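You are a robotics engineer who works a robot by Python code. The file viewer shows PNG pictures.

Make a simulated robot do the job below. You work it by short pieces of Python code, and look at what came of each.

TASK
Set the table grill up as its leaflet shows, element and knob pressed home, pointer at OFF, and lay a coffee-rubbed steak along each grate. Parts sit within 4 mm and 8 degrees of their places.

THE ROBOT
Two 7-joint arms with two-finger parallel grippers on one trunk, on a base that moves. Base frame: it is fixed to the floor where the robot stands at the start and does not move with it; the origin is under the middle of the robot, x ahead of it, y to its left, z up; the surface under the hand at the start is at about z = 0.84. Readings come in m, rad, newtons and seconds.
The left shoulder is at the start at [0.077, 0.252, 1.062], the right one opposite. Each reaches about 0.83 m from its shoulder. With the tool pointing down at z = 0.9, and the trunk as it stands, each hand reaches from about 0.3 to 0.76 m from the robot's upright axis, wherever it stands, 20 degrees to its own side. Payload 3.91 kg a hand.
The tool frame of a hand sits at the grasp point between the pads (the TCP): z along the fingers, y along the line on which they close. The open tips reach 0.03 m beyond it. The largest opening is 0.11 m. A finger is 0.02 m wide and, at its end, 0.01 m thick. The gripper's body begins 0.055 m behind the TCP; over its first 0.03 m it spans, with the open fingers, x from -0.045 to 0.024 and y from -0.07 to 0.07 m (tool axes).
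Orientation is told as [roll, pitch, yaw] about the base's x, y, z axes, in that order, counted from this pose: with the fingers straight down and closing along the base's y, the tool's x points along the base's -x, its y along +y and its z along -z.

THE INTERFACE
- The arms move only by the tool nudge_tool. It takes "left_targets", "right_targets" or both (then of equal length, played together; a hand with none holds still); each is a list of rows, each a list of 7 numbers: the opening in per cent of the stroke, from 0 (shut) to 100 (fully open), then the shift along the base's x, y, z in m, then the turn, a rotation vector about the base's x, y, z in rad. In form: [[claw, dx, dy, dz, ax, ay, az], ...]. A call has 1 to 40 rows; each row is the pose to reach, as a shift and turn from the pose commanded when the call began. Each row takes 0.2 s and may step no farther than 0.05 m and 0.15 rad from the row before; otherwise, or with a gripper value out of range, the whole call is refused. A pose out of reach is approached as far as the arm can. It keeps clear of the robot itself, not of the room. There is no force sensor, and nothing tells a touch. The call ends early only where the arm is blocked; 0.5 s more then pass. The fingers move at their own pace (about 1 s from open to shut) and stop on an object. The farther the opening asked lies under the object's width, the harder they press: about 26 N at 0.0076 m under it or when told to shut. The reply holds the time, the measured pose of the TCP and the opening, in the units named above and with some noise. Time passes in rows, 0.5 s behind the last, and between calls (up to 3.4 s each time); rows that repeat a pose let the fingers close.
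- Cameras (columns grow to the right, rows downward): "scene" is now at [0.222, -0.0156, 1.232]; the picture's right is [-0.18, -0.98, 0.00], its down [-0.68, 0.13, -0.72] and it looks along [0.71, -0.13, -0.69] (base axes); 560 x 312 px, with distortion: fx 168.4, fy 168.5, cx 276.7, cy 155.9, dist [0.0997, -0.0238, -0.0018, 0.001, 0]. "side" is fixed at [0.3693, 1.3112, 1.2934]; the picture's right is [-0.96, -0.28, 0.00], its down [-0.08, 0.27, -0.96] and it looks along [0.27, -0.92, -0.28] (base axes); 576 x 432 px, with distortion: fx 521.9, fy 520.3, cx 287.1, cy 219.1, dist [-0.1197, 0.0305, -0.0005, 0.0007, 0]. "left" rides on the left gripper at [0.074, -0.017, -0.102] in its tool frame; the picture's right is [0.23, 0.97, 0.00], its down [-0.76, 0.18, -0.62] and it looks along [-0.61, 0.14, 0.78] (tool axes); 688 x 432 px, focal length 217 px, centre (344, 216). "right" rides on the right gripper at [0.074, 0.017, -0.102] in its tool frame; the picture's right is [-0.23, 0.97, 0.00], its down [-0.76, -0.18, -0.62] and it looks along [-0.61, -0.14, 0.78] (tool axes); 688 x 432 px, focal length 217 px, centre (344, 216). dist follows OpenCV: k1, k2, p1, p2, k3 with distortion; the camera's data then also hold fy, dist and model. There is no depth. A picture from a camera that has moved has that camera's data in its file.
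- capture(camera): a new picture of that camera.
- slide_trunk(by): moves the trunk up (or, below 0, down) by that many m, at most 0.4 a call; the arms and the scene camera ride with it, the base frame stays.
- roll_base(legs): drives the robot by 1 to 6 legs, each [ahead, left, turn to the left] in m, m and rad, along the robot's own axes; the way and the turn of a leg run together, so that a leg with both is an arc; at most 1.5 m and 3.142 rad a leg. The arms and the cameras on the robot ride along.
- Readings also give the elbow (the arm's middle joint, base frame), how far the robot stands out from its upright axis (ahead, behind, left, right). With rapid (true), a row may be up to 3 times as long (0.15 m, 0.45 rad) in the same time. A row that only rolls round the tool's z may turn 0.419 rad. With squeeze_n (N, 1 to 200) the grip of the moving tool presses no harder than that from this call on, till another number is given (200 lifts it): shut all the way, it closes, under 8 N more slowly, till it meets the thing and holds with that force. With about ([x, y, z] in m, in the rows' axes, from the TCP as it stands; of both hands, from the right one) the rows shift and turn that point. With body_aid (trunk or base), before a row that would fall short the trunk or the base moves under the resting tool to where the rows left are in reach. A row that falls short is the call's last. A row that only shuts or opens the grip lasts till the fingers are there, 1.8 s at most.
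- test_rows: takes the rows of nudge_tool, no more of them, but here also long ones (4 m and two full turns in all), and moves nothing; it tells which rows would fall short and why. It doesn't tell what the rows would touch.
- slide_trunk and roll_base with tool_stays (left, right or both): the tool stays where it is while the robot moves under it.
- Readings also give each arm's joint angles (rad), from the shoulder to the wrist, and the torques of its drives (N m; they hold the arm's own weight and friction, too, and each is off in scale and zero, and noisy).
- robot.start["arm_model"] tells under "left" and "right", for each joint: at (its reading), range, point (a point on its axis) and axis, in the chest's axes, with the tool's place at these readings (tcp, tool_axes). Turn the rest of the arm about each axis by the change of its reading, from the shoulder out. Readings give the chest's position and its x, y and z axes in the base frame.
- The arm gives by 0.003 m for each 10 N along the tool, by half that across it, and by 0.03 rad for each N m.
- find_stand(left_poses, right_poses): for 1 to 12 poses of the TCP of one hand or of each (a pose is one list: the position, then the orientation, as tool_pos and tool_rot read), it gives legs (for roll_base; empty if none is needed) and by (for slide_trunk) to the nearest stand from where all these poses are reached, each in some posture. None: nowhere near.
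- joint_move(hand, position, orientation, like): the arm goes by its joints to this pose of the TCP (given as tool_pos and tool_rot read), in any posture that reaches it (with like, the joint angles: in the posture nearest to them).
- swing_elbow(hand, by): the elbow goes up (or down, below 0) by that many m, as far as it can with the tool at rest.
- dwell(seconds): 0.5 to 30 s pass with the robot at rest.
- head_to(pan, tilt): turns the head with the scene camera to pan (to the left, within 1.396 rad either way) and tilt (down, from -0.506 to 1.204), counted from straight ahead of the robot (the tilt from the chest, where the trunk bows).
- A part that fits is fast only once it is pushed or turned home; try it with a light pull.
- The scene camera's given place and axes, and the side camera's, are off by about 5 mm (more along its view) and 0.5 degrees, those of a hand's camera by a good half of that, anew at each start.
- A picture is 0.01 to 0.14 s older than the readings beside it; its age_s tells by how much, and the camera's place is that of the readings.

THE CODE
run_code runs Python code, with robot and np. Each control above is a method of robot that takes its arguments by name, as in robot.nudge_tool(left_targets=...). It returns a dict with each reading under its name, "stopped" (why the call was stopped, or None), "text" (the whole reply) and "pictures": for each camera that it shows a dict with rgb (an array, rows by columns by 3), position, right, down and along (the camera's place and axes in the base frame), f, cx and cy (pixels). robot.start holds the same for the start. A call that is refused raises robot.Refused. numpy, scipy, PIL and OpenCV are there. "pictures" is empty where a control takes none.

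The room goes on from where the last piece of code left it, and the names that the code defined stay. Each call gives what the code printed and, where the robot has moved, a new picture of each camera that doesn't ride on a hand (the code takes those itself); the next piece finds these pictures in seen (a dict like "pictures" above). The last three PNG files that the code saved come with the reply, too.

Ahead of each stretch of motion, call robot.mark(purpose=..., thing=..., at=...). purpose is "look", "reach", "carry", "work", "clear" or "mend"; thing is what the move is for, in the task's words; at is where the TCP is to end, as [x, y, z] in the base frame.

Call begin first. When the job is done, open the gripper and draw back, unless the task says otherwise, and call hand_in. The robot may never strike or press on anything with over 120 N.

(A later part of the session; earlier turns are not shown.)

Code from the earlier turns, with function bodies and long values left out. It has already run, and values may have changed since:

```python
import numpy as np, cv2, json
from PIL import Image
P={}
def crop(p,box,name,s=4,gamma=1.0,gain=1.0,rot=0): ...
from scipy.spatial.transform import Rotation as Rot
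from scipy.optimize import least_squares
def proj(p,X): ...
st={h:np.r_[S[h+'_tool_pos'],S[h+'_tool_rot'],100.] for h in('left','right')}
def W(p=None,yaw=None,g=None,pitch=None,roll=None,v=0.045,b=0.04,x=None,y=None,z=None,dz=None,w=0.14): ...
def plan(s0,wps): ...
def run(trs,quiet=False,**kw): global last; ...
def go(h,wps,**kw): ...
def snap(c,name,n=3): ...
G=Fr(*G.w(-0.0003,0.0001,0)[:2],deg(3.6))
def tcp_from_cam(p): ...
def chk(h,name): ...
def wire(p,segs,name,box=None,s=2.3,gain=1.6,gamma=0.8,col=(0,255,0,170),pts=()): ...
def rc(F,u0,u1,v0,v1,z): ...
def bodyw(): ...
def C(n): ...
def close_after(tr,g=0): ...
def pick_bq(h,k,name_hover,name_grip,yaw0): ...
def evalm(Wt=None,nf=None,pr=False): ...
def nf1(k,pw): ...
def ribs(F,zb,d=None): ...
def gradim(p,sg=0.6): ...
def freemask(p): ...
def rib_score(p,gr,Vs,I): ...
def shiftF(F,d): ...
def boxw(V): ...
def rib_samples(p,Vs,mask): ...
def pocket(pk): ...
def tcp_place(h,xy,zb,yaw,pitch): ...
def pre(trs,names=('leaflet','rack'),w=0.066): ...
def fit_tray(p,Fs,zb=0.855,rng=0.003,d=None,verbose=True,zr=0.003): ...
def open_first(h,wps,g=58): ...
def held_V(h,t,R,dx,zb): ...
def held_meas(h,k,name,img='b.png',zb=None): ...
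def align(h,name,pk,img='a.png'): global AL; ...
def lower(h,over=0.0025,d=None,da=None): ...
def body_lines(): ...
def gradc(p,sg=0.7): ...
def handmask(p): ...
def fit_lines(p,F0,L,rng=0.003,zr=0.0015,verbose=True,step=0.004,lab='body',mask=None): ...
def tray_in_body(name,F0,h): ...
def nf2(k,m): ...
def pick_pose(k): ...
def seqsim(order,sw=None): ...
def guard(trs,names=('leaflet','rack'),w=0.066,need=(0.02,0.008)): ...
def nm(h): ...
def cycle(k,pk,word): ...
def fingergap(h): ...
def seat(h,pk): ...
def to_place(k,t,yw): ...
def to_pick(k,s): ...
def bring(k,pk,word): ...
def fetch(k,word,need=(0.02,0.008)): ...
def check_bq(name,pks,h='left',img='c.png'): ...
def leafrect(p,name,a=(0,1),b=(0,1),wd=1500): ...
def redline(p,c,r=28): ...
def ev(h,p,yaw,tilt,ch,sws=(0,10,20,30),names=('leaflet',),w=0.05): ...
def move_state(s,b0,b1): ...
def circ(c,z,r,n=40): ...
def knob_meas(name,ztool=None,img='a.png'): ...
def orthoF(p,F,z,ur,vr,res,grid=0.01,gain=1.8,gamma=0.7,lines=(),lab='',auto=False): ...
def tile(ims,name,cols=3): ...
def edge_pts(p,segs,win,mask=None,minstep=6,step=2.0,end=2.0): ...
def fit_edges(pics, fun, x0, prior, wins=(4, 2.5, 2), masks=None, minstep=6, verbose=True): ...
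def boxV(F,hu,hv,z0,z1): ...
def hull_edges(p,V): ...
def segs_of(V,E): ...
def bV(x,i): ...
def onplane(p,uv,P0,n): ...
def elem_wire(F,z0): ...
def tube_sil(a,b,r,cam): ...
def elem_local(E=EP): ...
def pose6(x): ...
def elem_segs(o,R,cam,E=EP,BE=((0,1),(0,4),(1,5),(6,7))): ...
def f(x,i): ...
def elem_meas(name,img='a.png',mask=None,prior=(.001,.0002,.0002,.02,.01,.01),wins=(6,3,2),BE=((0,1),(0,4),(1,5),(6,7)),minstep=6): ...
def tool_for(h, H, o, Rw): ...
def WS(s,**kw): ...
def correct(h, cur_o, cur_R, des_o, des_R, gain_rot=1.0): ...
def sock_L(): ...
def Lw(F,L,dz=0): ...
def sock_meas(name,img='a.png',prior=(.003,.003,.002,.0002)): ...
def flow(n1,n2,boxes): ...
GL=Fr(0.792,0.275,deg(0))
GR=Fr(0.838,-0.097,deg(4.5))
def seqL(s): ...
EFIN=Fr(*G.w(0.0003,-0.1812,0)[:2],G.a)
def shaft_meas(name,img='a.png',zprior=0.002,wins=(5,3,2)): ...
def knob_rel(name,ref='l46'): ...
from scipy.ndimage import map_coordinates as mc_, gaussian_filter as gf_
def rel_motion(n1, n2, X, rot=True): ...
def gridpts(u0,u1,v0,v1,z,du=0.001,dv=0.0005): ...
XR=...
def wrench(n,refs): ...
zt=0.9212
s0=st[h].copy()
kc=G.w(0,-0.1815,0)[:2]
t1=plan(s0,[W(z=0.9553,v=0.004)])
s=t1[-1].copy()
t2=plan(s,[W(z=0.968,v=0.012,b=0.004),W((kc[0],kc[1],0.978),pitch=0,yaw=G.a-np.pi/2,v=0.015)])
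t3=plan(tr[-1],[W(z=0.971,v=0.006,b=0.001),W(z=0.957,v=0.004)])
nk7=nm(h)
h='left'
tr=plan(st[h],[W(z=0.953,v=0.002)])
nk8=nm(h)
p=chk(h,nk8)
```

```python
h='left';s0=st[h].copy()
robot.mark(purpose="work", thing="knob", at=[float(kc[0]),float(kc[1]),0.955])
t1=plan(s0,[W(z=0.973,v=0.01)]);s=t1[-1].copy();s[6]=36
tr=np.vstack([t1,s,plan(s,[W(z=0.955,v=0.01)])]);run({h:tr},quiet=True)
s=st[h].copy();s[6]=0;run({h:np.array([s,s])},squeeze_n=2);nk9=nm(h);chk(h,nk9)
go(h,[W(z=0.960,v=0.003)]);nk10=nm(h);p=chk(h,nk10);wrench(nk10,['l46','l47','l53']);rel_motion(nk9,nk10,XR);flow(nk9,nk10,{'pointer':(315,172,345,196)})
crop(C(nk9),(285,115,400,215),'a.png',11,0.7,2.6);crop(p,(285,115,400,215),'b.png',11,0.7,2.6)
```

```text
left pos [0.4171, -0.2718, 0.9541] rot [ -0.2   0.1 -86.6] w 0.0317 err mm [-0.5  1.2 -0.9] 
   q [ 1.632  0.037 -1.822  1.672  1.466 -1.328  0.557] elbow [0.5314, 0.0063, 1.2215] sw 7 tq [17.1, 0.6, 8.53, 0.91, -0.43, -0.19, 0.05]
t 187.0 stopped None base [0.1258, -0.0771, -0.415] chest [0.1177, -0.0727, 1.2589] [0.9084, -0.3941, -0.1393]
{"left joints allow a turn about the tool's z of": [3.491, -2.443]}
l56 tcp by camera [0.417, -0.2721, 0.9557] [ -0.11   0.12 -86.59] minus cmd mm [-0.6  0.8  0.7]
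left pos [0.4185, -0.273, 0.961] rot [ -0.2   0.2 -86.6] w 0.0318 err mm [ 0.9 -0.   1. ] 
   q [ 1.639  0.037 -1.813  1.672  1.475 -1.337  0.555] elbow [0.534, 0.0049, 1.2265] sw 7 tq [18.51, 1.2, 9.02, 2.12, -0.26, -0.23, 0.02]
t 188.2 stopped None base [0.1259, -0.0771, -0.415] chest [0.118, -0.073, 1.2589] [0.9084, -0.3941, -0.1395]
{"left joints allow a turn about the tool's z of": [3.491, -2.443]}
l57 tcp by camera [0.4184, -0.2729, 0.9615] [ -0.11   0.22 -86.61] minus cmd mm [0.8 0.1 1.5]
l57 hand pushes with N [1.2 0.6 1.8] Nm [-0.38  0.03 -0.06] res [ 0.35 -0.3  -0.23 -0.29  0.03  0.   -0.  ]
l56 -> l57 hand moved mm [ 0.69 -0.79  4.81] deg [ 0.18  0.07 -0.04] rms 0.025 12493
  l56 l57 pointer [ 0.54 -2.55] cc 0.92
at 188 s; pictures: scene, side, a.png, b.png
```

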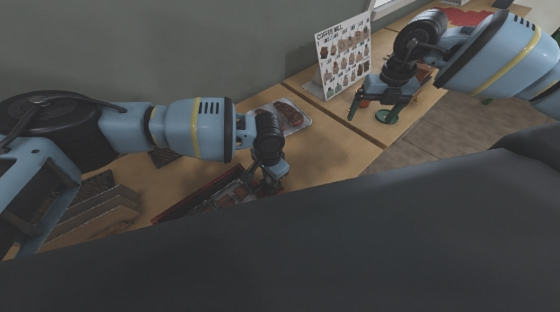

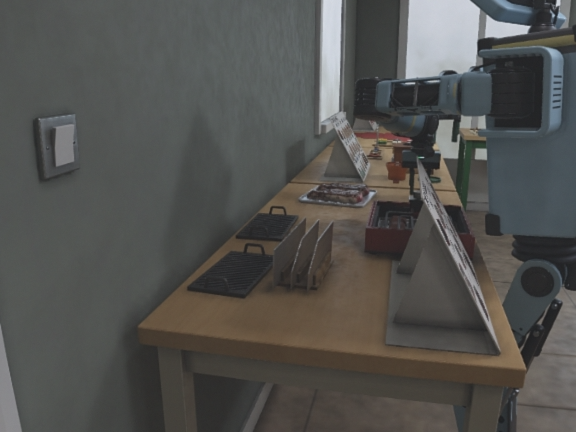

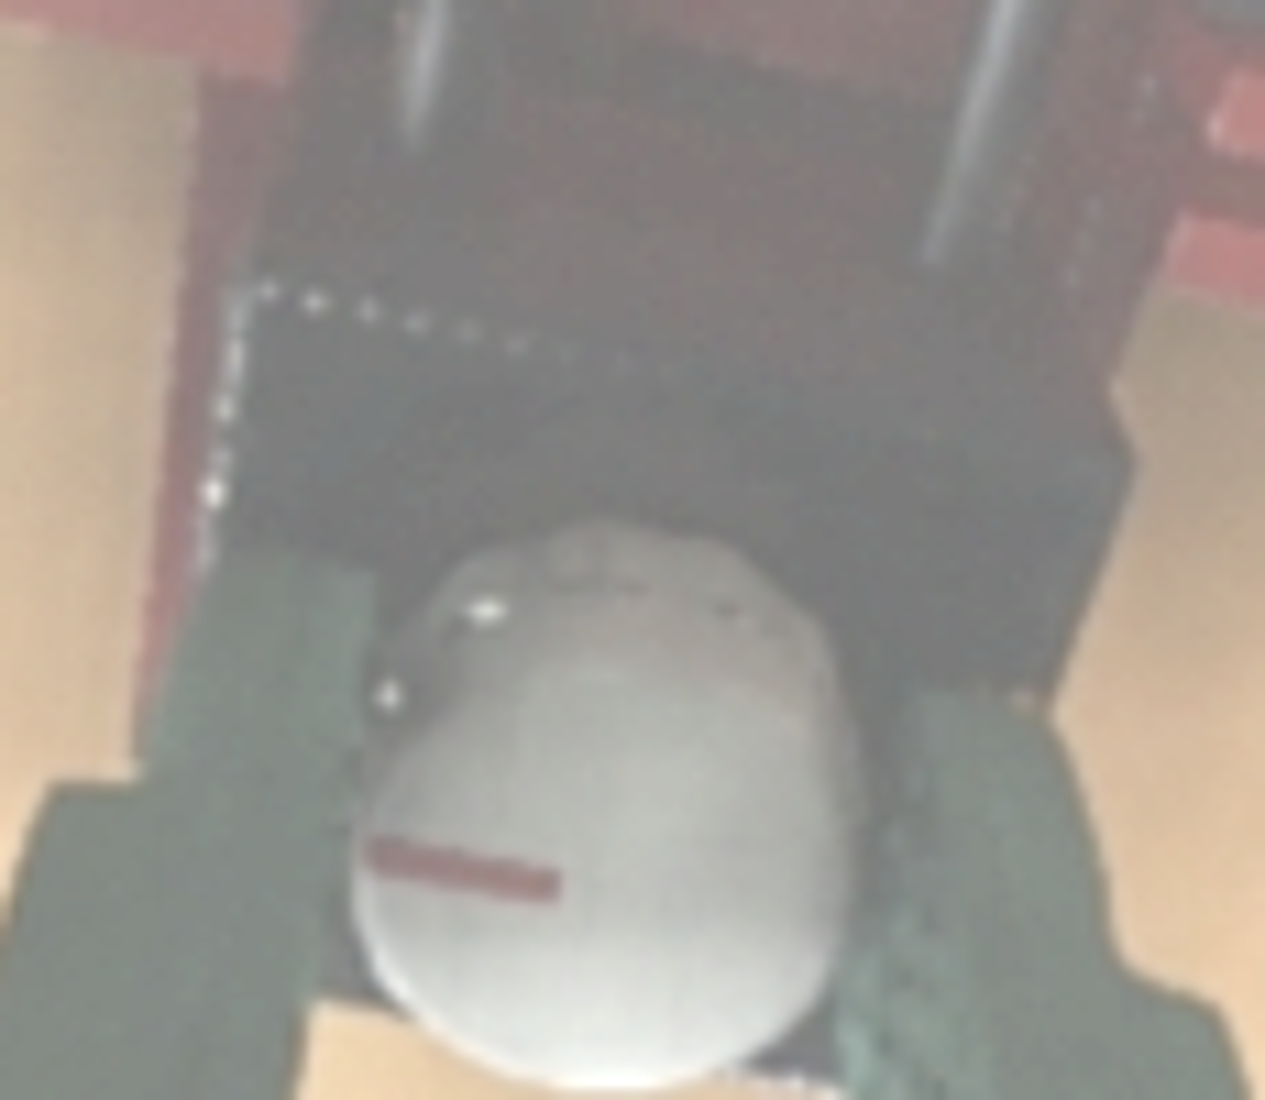

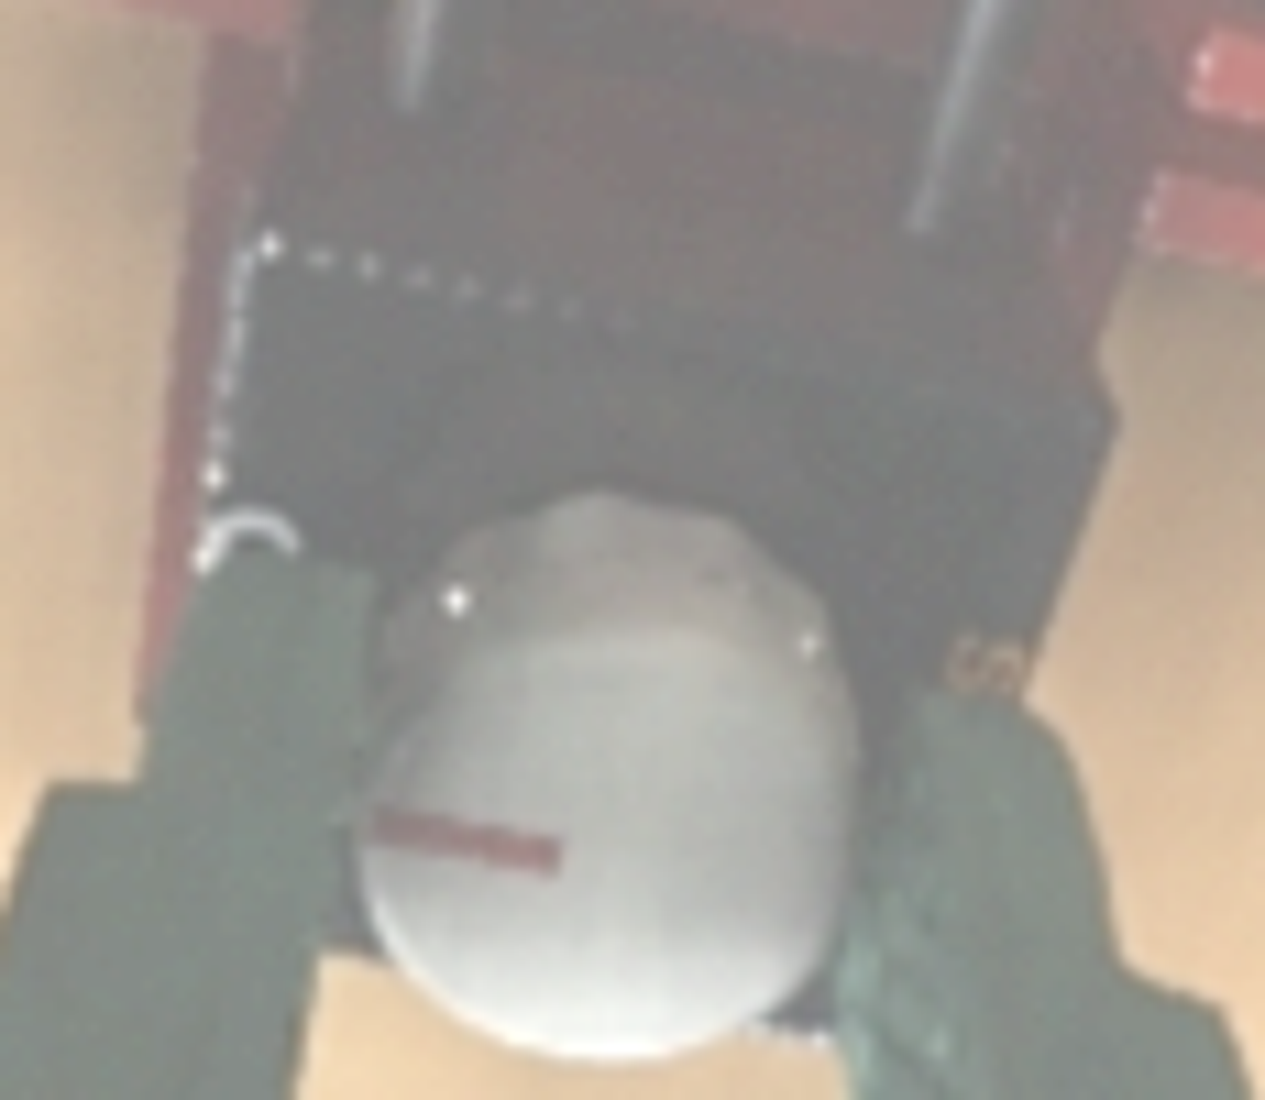

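```python
def shift3(n1,n2,X,x6):
    # motion of the points X against the room, given the hand's motion x6 (from rel_motion)
    p1=C(n1);a=[gf_(np.log(P[n]['rgb'].astype(float)+10),(0.7,0.7,0)) for n in(n1,n2)];sm=lambda A,u:np.stack([mc_(A[...,k],[u[:,1],u[:,0]],order=1) for k in range(3)],1)
    I=sm(a[0],proj(p1,X));t,R=tcp_from_cam(p1);c=t+R[:,2]*0.035;Rr=Rot.from_rotvec(x6[3:]).as_matrix()
    def res(d): r=sm(a[1],proj(p1,(X+d-c-x6[:3])@Rr+c))-I;return (r-np.median(r,0)).ravel()
    o=[]
    for z in np.arange(-0.001,0.0061,0.001):
        s=least_squares(lambda d:res(np.r_[d,z]),[0,0],loss='soft_l1',f_scale=0.03,x_scale=0.001);o.append('z%+.0f:(%.2f,%.2f) %.1f'%(z*1000,s.x[0]*1000,s.x[1]*1000,s.cost))
    print(' ',' | '.join(o))
x6=rel_motion(nk9,nk10,XR)
a=np.linspace(-2.6,-0.6,120);rr=np.arange(0.012,0.0175,0.0003);A,Rr_=np.meshgrid(a,rr);arc=G.w(Rr_.ravel()*np.cos(A.ravel()),-0.1815+Rr_.ravel()*np.sin(A.ravel()),0.939)
ptrX=gridpts(-0.0145,0.0,-0.185,-0.178,0.939,0.0002,0.0002)
a=np.linspace(0.7,2.4,100);rr=np.arange(0.0135,0.0185,0.0003);A,Rr_=np.meshgrid(a,rr);skirt=G.w(Rr_.ravel()*np.cos(A.ravel()),-0.1815+Rr_.ravel()*np.sin(A.ravel()),0.9215)
shift3(nk9,nk10,np.vstack([arc,ptrX,skirt]),x6)
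bxX=np.vstack([gridpts(-0.031,-0.024,-0.17,-0.153,0.921,0.0003,0.0003),gridpts(-0.028,-0.005,-0.160,-0.153,0.921,0.0003,0.0003),gridpts(0.024,0.031,-0.172,-0.156,0.921,0.0003,0.0003)])
shift3(nk9,nk10,bxX,x6)
tile([orthoF(C(n),G,0.9212,(-0.04,0.04),(-0.215,-0.145),0.00014,grid=0.005,gain=2.8,lab=n) for n in(nk8,nk9,nk10)],'a.png',3)
```

```text
l56 -> l57 hand moved mm [ 0.69 -0.79  4.81] deg [ 0.18  0.07 -0.04] rms 0.025 12493
  z-1:(1.41,-2.24) 13.1 | z+0:(1.16,-1.62) 11.7 | z+1:(0.93,-0.99) 10.6 | z+2:(0.73,-0.38) 9.9 | z+3:(0.55,0.24) 9.6 | z+4:(0.37,0.86) 9.9 | z+5:(0.22,1.48) 10.6 | z+6:(0.09,2.09) 11.7
  z-1:(0.17,-0.30) 3.3 | z+0:(0.05,0.03) 2.8 | z+1:(-0.02,0.37) 3.7 | z+2:(0.01,0.74) 5.4 | z+3:(0.07,1.12) 7.4 | z+4:(0.14,1.49) 9.4 | z+5:(0.22,1.81) 11.4 | z+6:(0.30,2.20) 13.3
at 188 s; pictures: a.png
```

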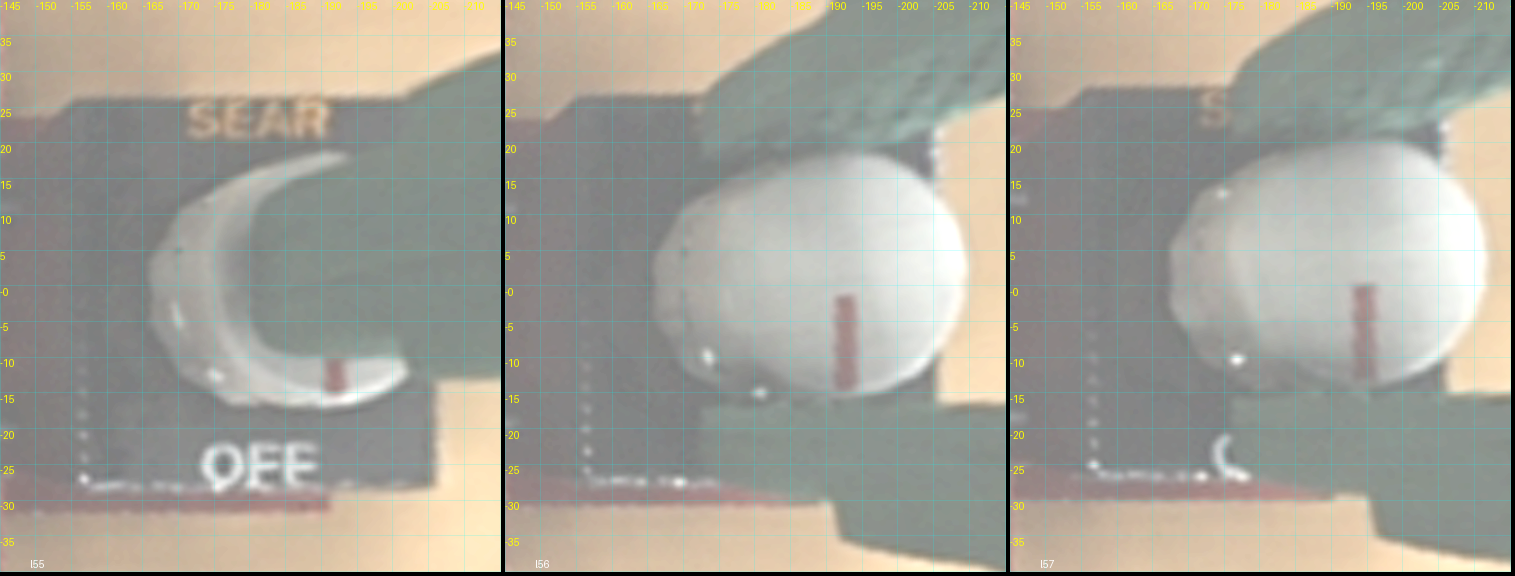

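```python
h='left'
go(h,[W(z=0.963,v=0.0015)]);nk11=nm(h);p=chk(h,nk11);wrench(nk11,['l46','l47','l53']);x6=rel_motion(nk10,nk11,XR);flow(nk10,nk11,{'pointer':(315,172,345,196)})
KX=np.vstack([arc,ptrX,skirt]);shift3(nk10,nk11,KX+[0.0006,0,0.0026],x6)
tile([orthoF(C(n),G,0.9212,(-0.04,0.04),(-0.215,-0.145),0.00014,grid=0.005,gain=2.8,lab=n) for n in(nk9,nk10,nk11)],'a.png',3)
```

```text
left pos [0.4189, -0.2721, 0.9619] rot [ -0.2   0.2 -86.6] w 0.0319 err mm [ 1.3  0.9 -1.1] 
   q [ 1.641  0.038 -1.812  1.676  1.477 -1.34   0.557] elbow [0.5349, 0.0007, 1.2247] sw 7 tq [17.84, 1.04, 9.26, 2.41, -0.06, -0.26, 0.07]
t 189.2 stopped None base [0.1258, -0.0771, -0.415] chest [0.1181, -0.073, 1.2589] [0.9084, -0.3941, -0.1397]
{"left joints allow a turn about the tool's z of": [3.491, -2.443]}
l58 tcp by camera [0.4184, -0.2735, 0.9617] [ -0.05   0.24 -86.57] minus cmd mm [ 0.8 -0.5 -1.3]
l58 hand pushes with N [0.3 1.1 2. ] Nm [-0.36  0.05 -0.01] res [ 0.74 -0.38 -0.49 -0.27  0.05  0.03 -0.  ]
l57 -> l58 hand moved mm [-0.02  0.01  1.8 ] deg [ 0.08 -0.02 -0.01] rms 0.018 12462
  l57 l58 pointer [-0.06 -0.01] cc 0.99
  z-1:(0.55,-1.67) 7.8 | z+0:(0.38,-1.06) 6.0 | z+1:(0.20,-0.44) 4.6 | z+2:(0.03,0.17) 3.8 | z+3:(-0.12,0.77) 3.9 | z+4:(-0.27,1.38) 4.6 | z+5:(-0.41,1.99) 5.9 | z+6:(-0.55,2.61) 7.5
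at 189 s; pictures: scene, side, a.png
```

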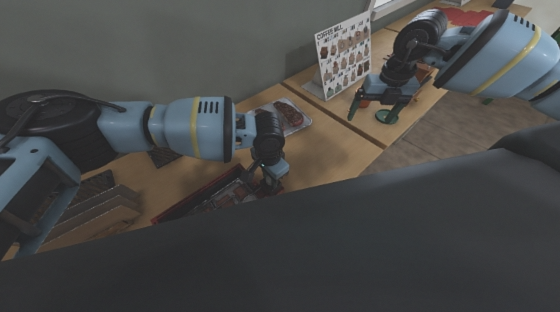

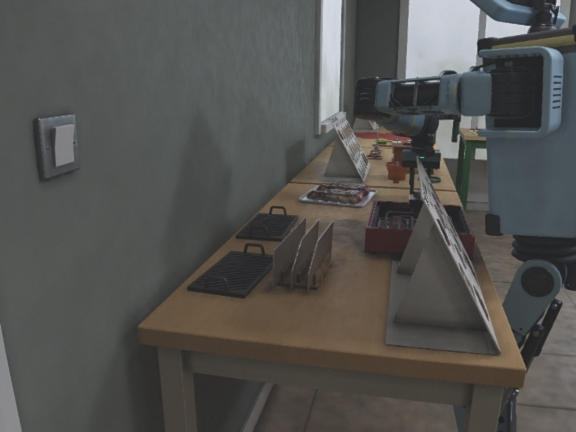

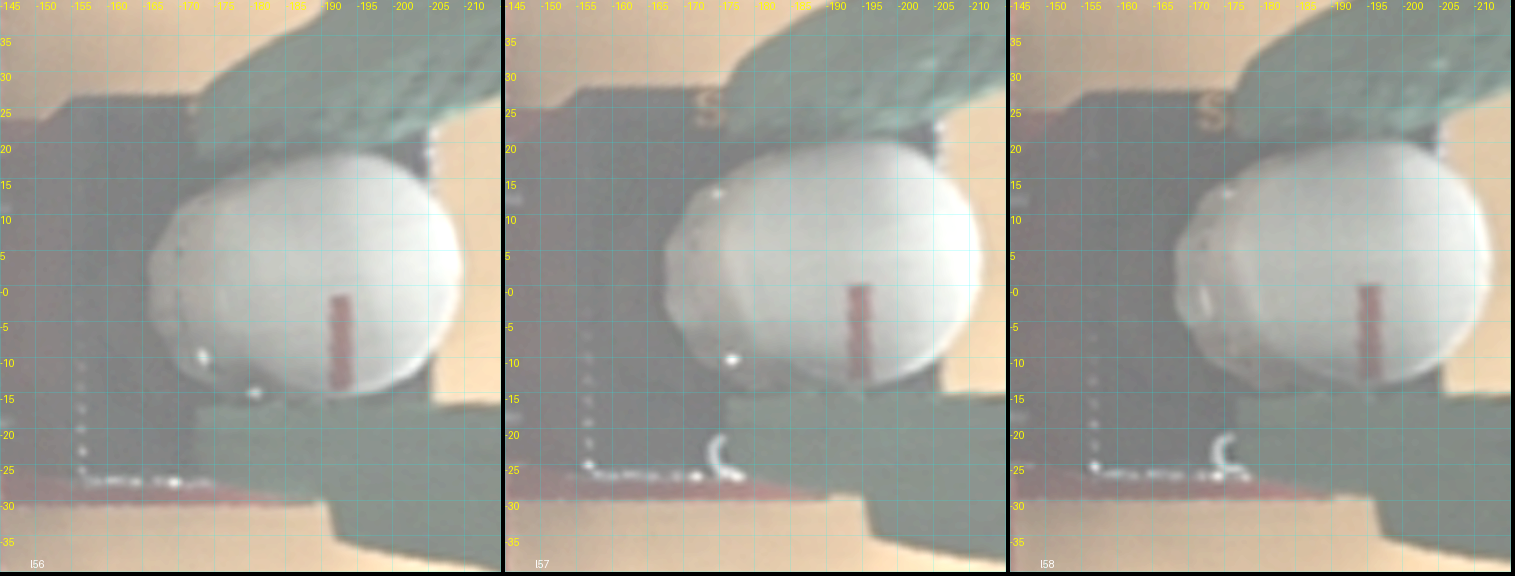

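```python
h='left';s0=st[h].copy()
robot.mark(purpose="mend", thing="knob", at=[float(kc[0]),float(kc[1]),0.968])
t1=plan(s0,[W(z=0.9572,v=0.004)]);s=t1[-1].copy();s[6]=38
tr=np.vstack([t1,s,plan(s,[W(z=0.9745,v=0.012)])]);run({h:tr},quiet=True,squeeze_n=200);nk12=nm(h);chk(h,nk12)
s=st[h].copy();s[6]=0;t3=plan(s,[W(z=0.969,v=0.005,b=0.001),W(z=0.954,v=0.004)]);run({h:np.vstack([s,t3,t3[-1]])});nk13=nm(h);chk(h,nk13);wrench(nk13,['l46','l47','l53'])
rel_motion(nk8,nk13,XR)
tile([orthoF(C(n),G,0.9212,(-0.04,0.04),(-0.215,-0.145),0.00014,grid=0.005,gain=2.8,lab=n) for n in(nk12,nk13,nk8)],'a.png',3)
```

```text
l59 tcp by camera [0.419, -0.2729, 0.9757] [ -0.06   0.25 -86.7 ] minus cmd mm [1.4 0.  1.2]
left pos [0.4183, -0.2723, 0.9682] rot [ -0.1   0.1 -86.5] w 0.0 err mm [ 0.7  0.7 14.2] 
   q [ 1.656  0.037 -1.808  1.677  1.489 -1.34   0.555] elbow [0.5336, 0.003, 1.2313] sw 7 tq [5.58, -0.56, -1.86, 1.02, -0.39, 0.59, 0.1]
t 193.4 stopped None base [0.1259, -0.0771, -0.415] chest [0.1162, -0.072, 1.26] [0.9084, -0.3942, -0.1394]
{"left joints allow a turn about the tool's z of": [3.491, -2.443]}
l60 tcp by camera [0.4184, -0.2728, 0.9693] [ -0.07   0.05 -86.49] minus cmd mm [ 0.8  0.2 15.3]
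l60 hand pushes with N [ -1.2  -6.1 -36.1] Nm [ 0.06 -0.14  0.02] res [ 0.59 -0.08 -0.39 -0.    0.04  0.04 -0.  ]
l55 -> l60 hand moved mm [-0.08  0.69 -0.01] deg [ 0.16 -0.07 -0.  ] rms 0.014 12484
at 193 s; pictures: scene, side, a.png
```

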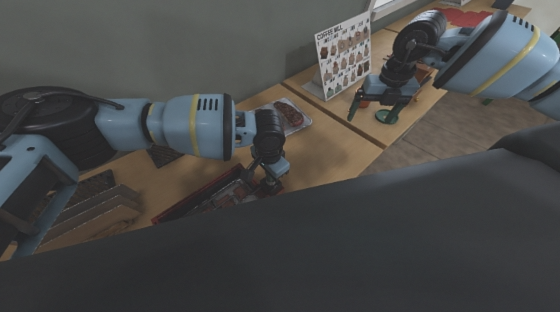

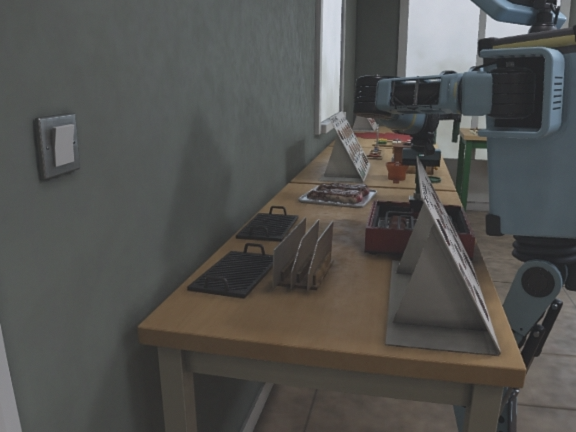

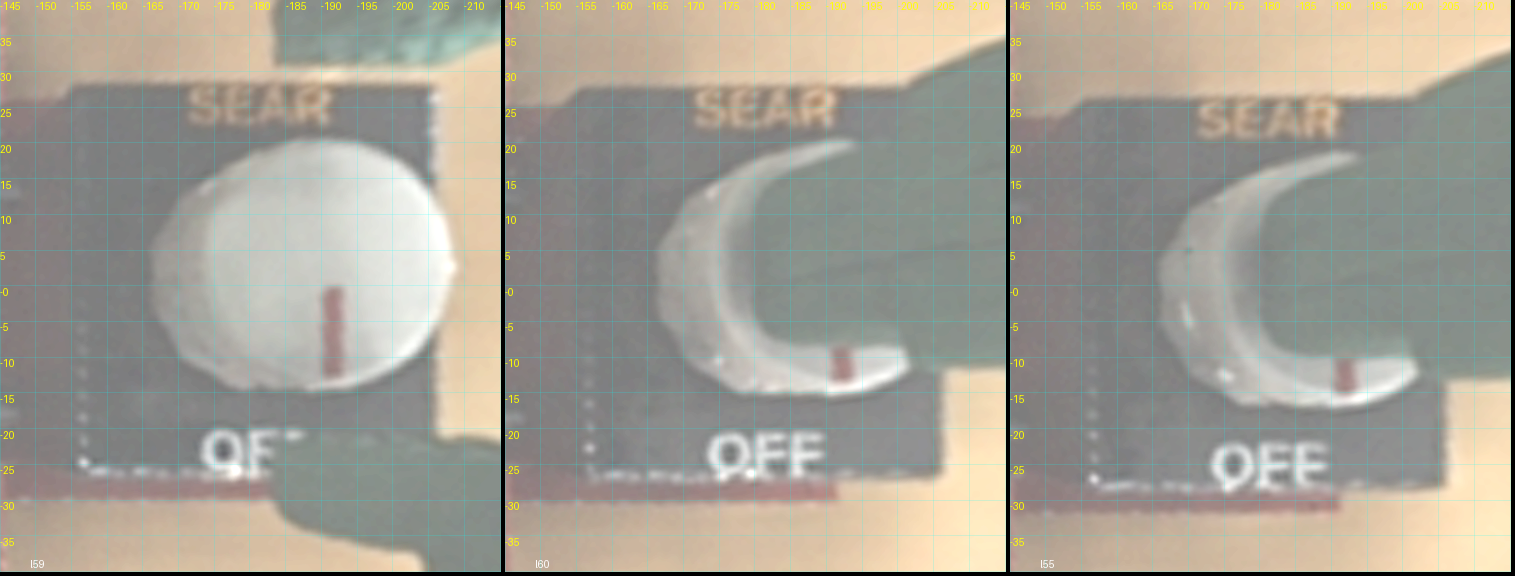

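```python
XB=np.vstack([bxX,gridpts(-0.029,-0.020,-0.181,-0.172,0.9212,0.0002,0.0002),gridpts(0.020,0.029,-0.181,-0.171,0.9212,0.0002,0.0002)])
a=np.linspace(0.5,3.0,160);rr=np.arange(0.0140,0.0185,0.0003);A,Rr_=np.meshgrid(a,rr);sk2=G.w(Rr_.ravel()*np.cos(A.ravel()),-0.1815+Rr_.ravel()*np.sin(A.ravel()),0.9215)
for a_,b_ in((nk8,nk13),(nk13,nk12),(nk8,nk9)):
    x6=rel_motion(a_,b_,np.vstack([XR,XB]));off=np.array([0.0013,0,0]) if a_==nk13 else np.zeros(3)
    shift3(a_,b_,XB+off,x6);shift3(a_,b_,sk2+off,x6)
```

```text
l55 -> l60 hand moved mm [-0.02  0.69 -0.03] deg [ 0.17 -0.04 -0.01] rms 0.021 21316
  z-1:(0.08,-0.45) 7.3 | z+0:(0.00,-0.00) 5.8 | z+1:(-0.08,0.44) 7.1 | z+2:(-0.15,0.90) 10.7 | z+3:(-0.13,1.35) 15.1 | z+4:(-0.10,1.81) 19.7 | z+5:(-0.03,2.28) 23.9 | z+6:(0.04,-1.50) 46.6
  z-1:(0.25,-0.31) 1.1 | z+0:(0.15,0.06) 1.1 | z+1:(0.05,0.44) 1.1 | z+2:(-0.05,0.81) 1.2 | z+3:(-0.16,1.19) 1.3 | z+4:(-0.27,1.57) 1.4 | z+5:(-0.38,1.93) 1.6 | z+6:(-0.50,2.32) 1.8
l60 -> l59 hand moved mm [ 0.35 -0.39  5.76] deg [ 0.54  0.22 -0.07] rms 0.057 21339
  z-1:(0.08,-0.36) 16.7 | z+0:(-0.02,0.03) 15.5 | z+1:(-0.12,0.43) 16.0 | z+2:(-0.18,0.83) 18.1 | z+3:(-0.21,1.24) 21.1 | z+4:(-0.20,1.67) 24.8 | z+5:(-0.16,2.09) 28.5 | z+6:(-0.11,2.52) 32.2
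  z-1:(0.26,-0.46) 3.0 | z+0:(0.16,-0.13) 3.1 | z+1:(0.05,0.23) 3.3 | z+2:(-0.06,0.61) 3.4 | z+3:(-0.12,0.92) 3.6 | z+4:(-0.23,1.27) 3.7 | z+5:(-0.32,1.62) 3.9 | z+6:(-0.45,1.96) 4.1
l55 -> l56 hand moved mm [ -0.56   1.42 -12.65] deg [ 0.22  0.07 -0.02] rms 0.130 21316
  z-1:(0.02,-0.43) 66.5 | z+0:(-0.06,0.01) 66.3 | z+1:(-0.14,0.49) 67.0 | z+2:(-0.18,0.93) 68.3 | z+3:(-0.16,1.31) 69.9 | z+4:(-0.11,1.79) 71.4 | z+5:(0.01,2.31) 72.8 | z+6:(0.10,2.65) 74.2
  z-1:(0.50,-0.34) 7.4 | z+0:(0.34,0.08) 7.5 | z+1:(0.21,0.50) 7.7 | z+2:(0.07,0.91) 7.8 | z+3:(-0.08,1.33) 8.0 | z+4:(-0.21,1.76) 8.1 | z+5:(-0.37,2.17) 8.3 | z+6:(-0.52,2.58) 8.4
at 193 s; pictures: none, as the robot has not moved
```

```python
def outline_segs(p,V):
    return segs_of(V,hull_edges(p,V))
def fit_grate(names,F0,hu=0.0655,hv=0.12,th=0.009,pr=(.002,.004,.002),img='a.png',wins=(5,3,2)):
    pics=[C(n) for n in names];k=len(pics)
    def V(x,i): return boxV(shiftF(F0,x),x[3],x[4],0.841,0.841+x[5])+x[6+3*i:9+3*i]
    x0=np.r_[0,0,0,hu,hv,th,np.zeros(3*k)];H=[]
    for p in pics:
        c=F0.l(p['position']);E=[]
        E.append((0,1) if c[0]>hu else (4,5));E.append((2,3) if c[0]<-hu else (6,7));E.append((3,0) if c[1]>hv else (7,4));E.append((1,2) if c[1]<-hv else (5,6));H.append(E)
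    def f(x,i):
        S_=segs_of(V(x,i),H[i]);o=list(S_[:2])
        for a,b in S_[2:]: o+=[[a,a+(b-a)*0.2],[a+(b-a)*0.8,b]]
        return np.array(o)
    x=fit_edges(pics,f,x0,[.01,.01,.05,*pr]+[0.0001]*3*k,wins,[handmask(p) for p in pics],minstep=14);F=shiftF(F0,x)
    print('  centre %.4f %.4f yaw %.2f'%(F.x,F.y,np.degrees(F.a)),'size',(x[3:6]*[2000,2000,1000]).round(1));print((x[6:].reshape(-1,3)*1000).round(1).tolist())
    ims=[]
    for i,p in enumerate(pics): wire(p,f(x,i),img,s=1.15,col=(0,255,0,140));ims.append(Image.open(img).copy())
    tile(ims,img,2);return F,x
GR1,xg=fit_grate(['l44','r33','r34','r43','l30','l2'],GR)
GL1,xl=fit_grate(['l25','l30','l2','l1'],GL,xg[3],xg[4],xg[5],(.0001,.0001,.0001),img='b.png')
```

```text
edges [139, 70, 86, 86, 75, 71] res [0.13, 0.12, 0.09, 0.2, 0.09, 0.09]
  centre 0.8394 -0.0956 yaw 4.05 size [133.4 243.6   7.8]
[[0.0, 0.0, 0.2], [-0.5, -0.1, -0.6], [-0.1, 1.5, 0.0], [1.2, -0.0, -0.1], [0.3, 0.0, 0.1], [-0.0, -0.0, -0.0]]
  edges [114, 65, 78, 73] res [0.15, 0.08, 0.2, 0.28]
  centre 0.7937 0.2748 yaw -0.50 size [132.5 244.    9.3]
[[-0.4, 0.0, 0.0], [0.1, 0.1, 0.1], [-0.1, -0.0, -0.0], [4.0, -0.0, 0.0]]
at 193 s; pictures: a.png, b.png
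```

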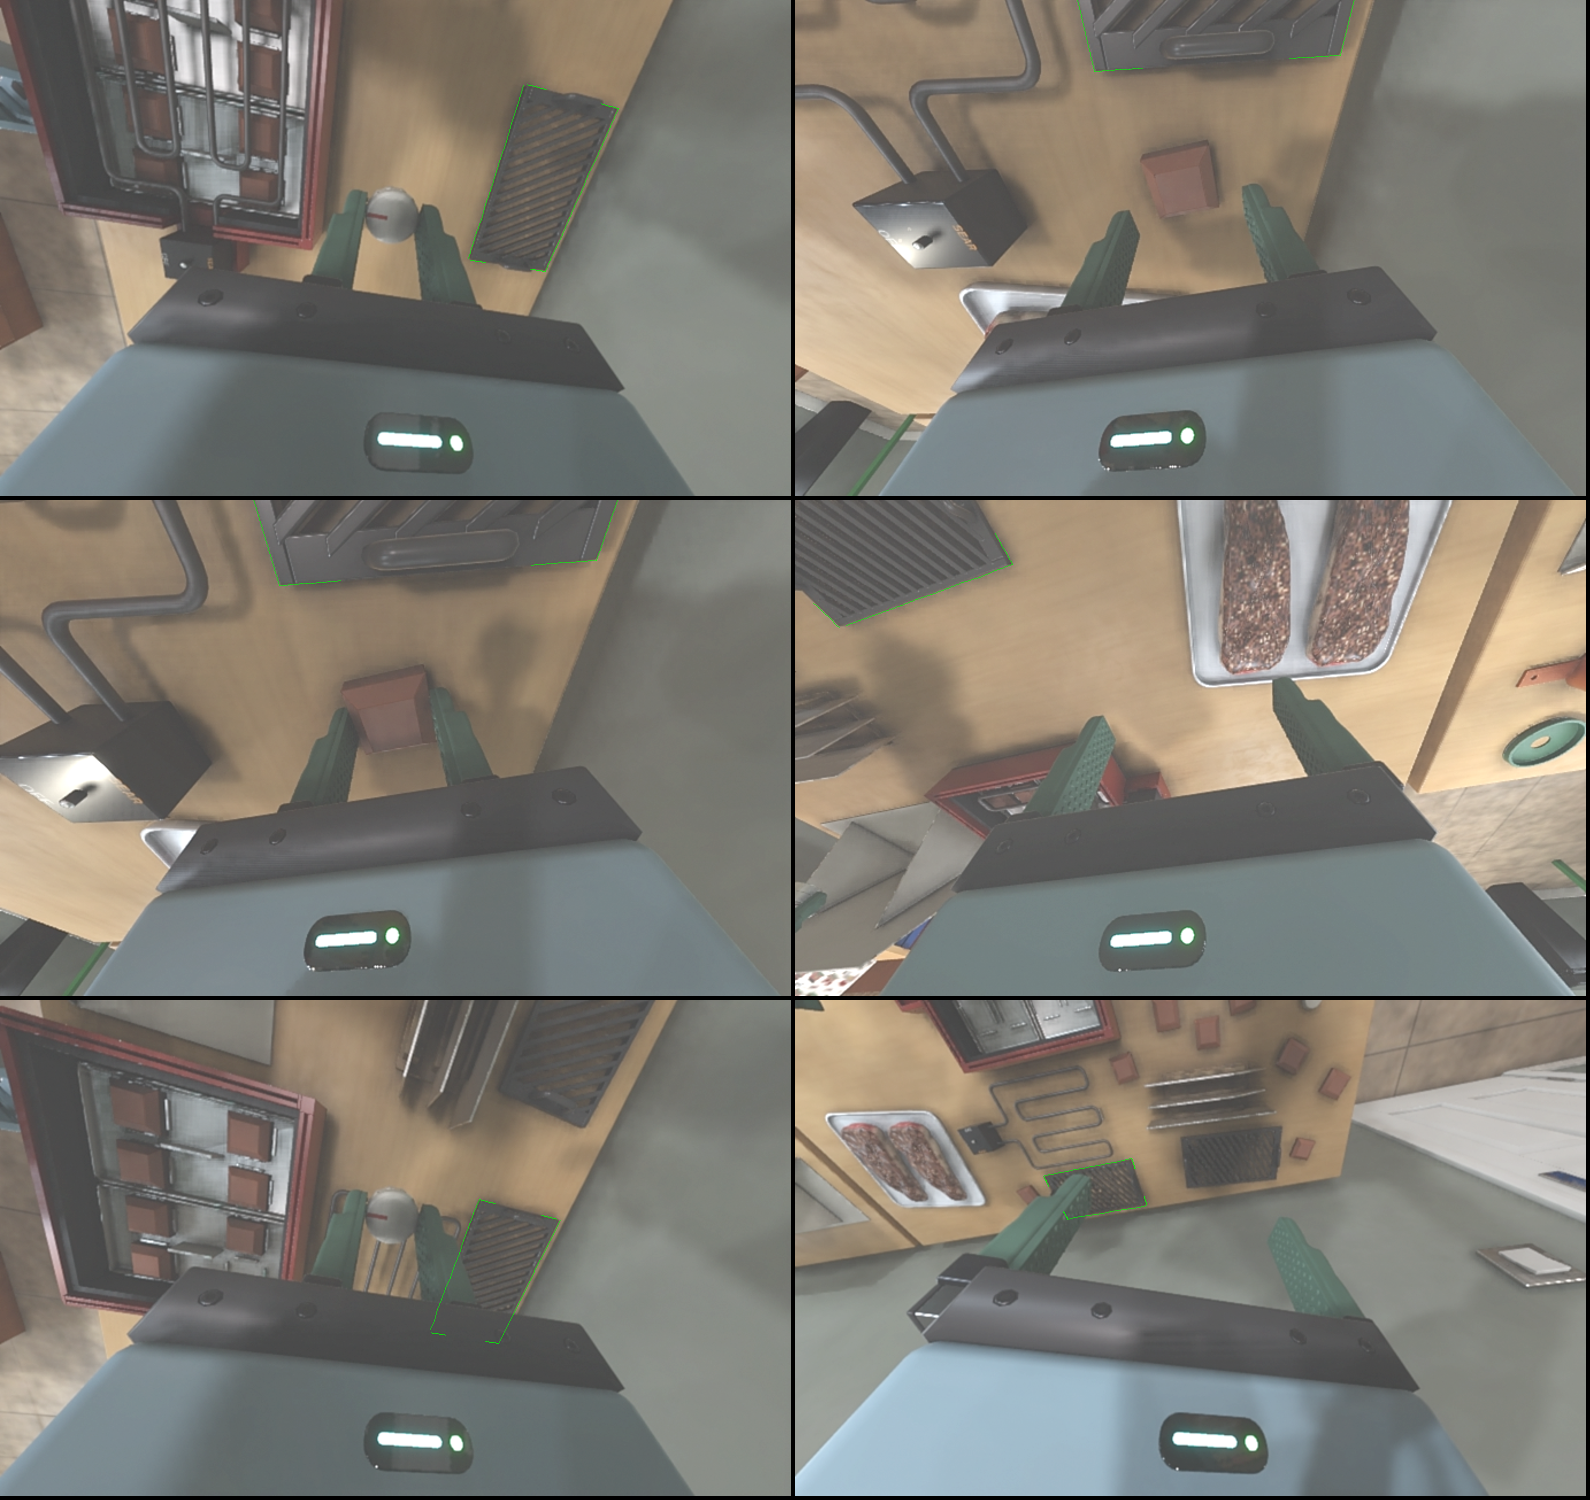

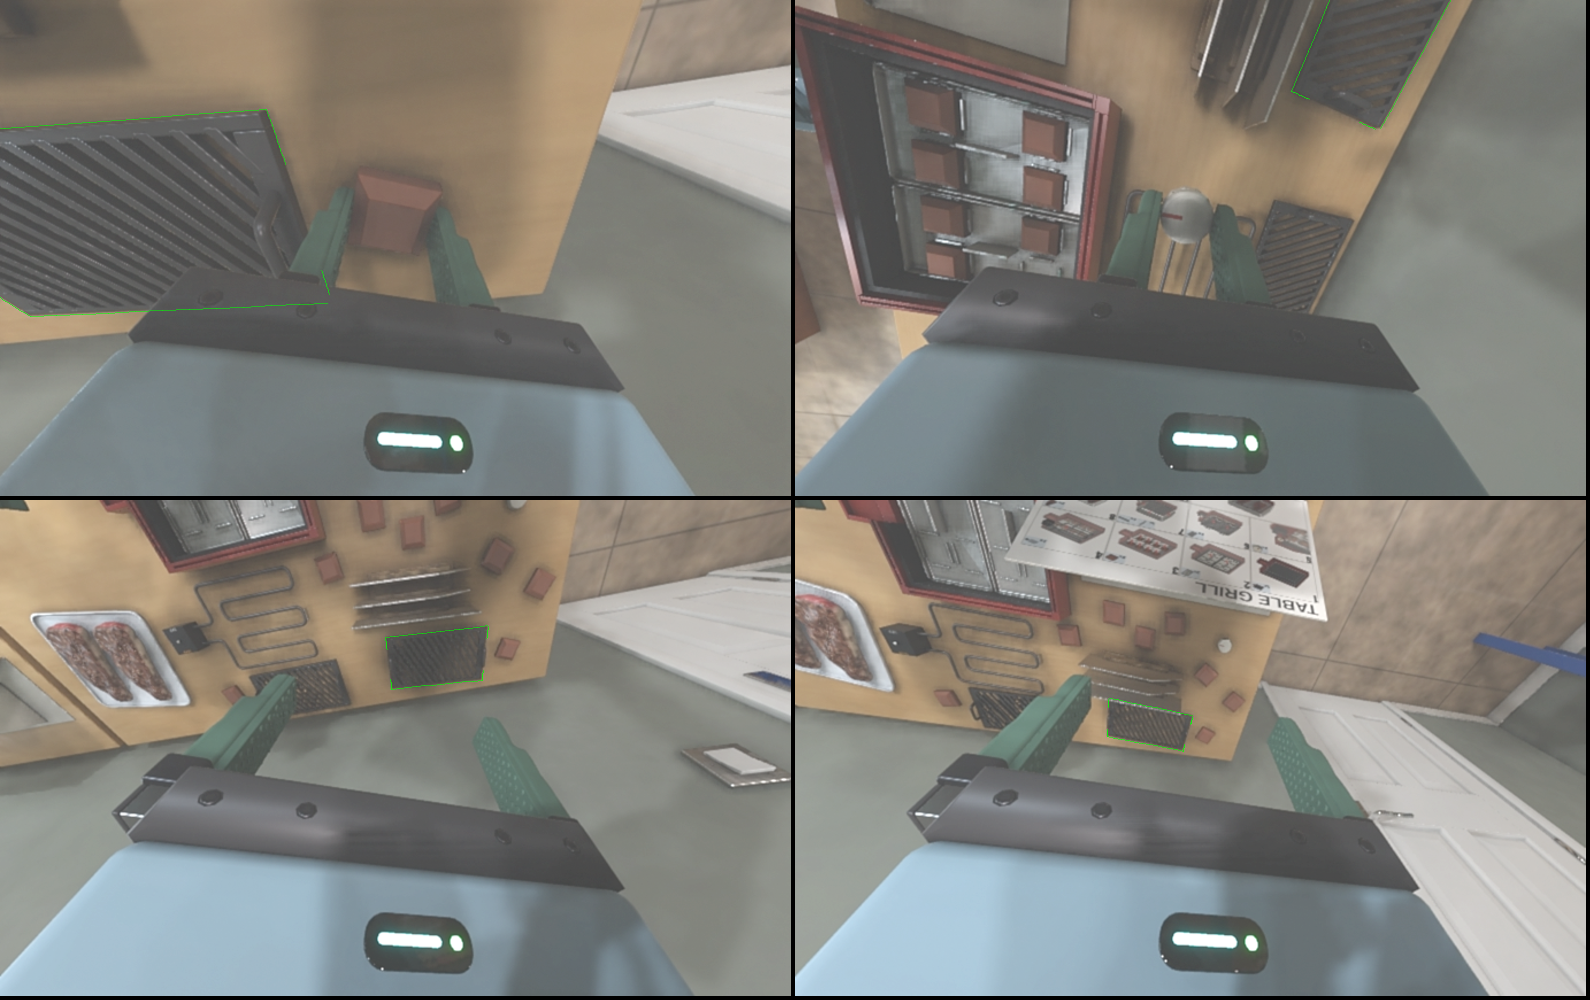

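```python
h='left';b=GR1.w(-0.018,0.1135,0.881)
tr=plan(st[h],[W(z=1.0,v=0.025,b=0.015),W((b[0],b[1],0.97),yaw=GR1.a,g=32,b=0.03),W(z=0.915,v=0.025)])
guard({h:np.vstack([tr,np.r_[b,tr[-1][3:]]])},w=0.035)
robot.mark(purpose="reach", thing="right grate", at=[float(v) for v in b])
run({h:tr});ng=nm(h);p=chk(h,ng)
def handle_pts(F,v,z0=0.841,hb=0.025,ht=0.020,H=0.033): return F.w([-hb,-ht,ht,hb],v,z0+np.array([0.008,H,H,0.008]))
wire(p,[rc(GR1,-.0657,.0657,-.1205,.1205,0.85),handle_pts(GR1,0.113),handle_pts(GR1,-0.113)],'a.png',s=2.3,gain=2,col=(0,255,0,110))
crop(p,(250,60,430,260),'b.png',6,0.7,2.4)
crop(snap('scene','s8',4),(220,140,320,220),'c.png',10,0.7,2.0)
```

```text
plan left 17 rows, end sw 13 j2 0.44 err 0  | leaflet 45 upper at [0.81 0.02 0.88] | rack 97 cam at [0.81 0.02 0.88]
left pos [0.8146, 0.015, 0.9146] rot [-0.2  0.4  4.1] w 0.0354 err mm [ 1.2 -1.4 -0.4] 
   q [ 1.532  0.555 -1.758  0.799  1.663 -1.262  0.724] elbow [0.5629, 0.1676, 1.194] sw 12 tq [22.9, 2.29, 5.99, 1.07, -0.07, -0.16, 0.14]
t 197.2 stopped None base [0.1258, -0.0771, -0.415] chest [0.1174, -0.0728, 1.2593] [0.9079, -0.3939, -0.1433]
{"left joints allow a turn about the tool's z of": [3.665, -2.269]}
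l61 tcp by camera [0.8142, 0.0164, 0.9149] [-0.21  0.35  4.04] minus cmd mm [ 0.8 -0.  -0.1]
at 197 s; pictures: scene, side, a.png, b.png, c.png
```

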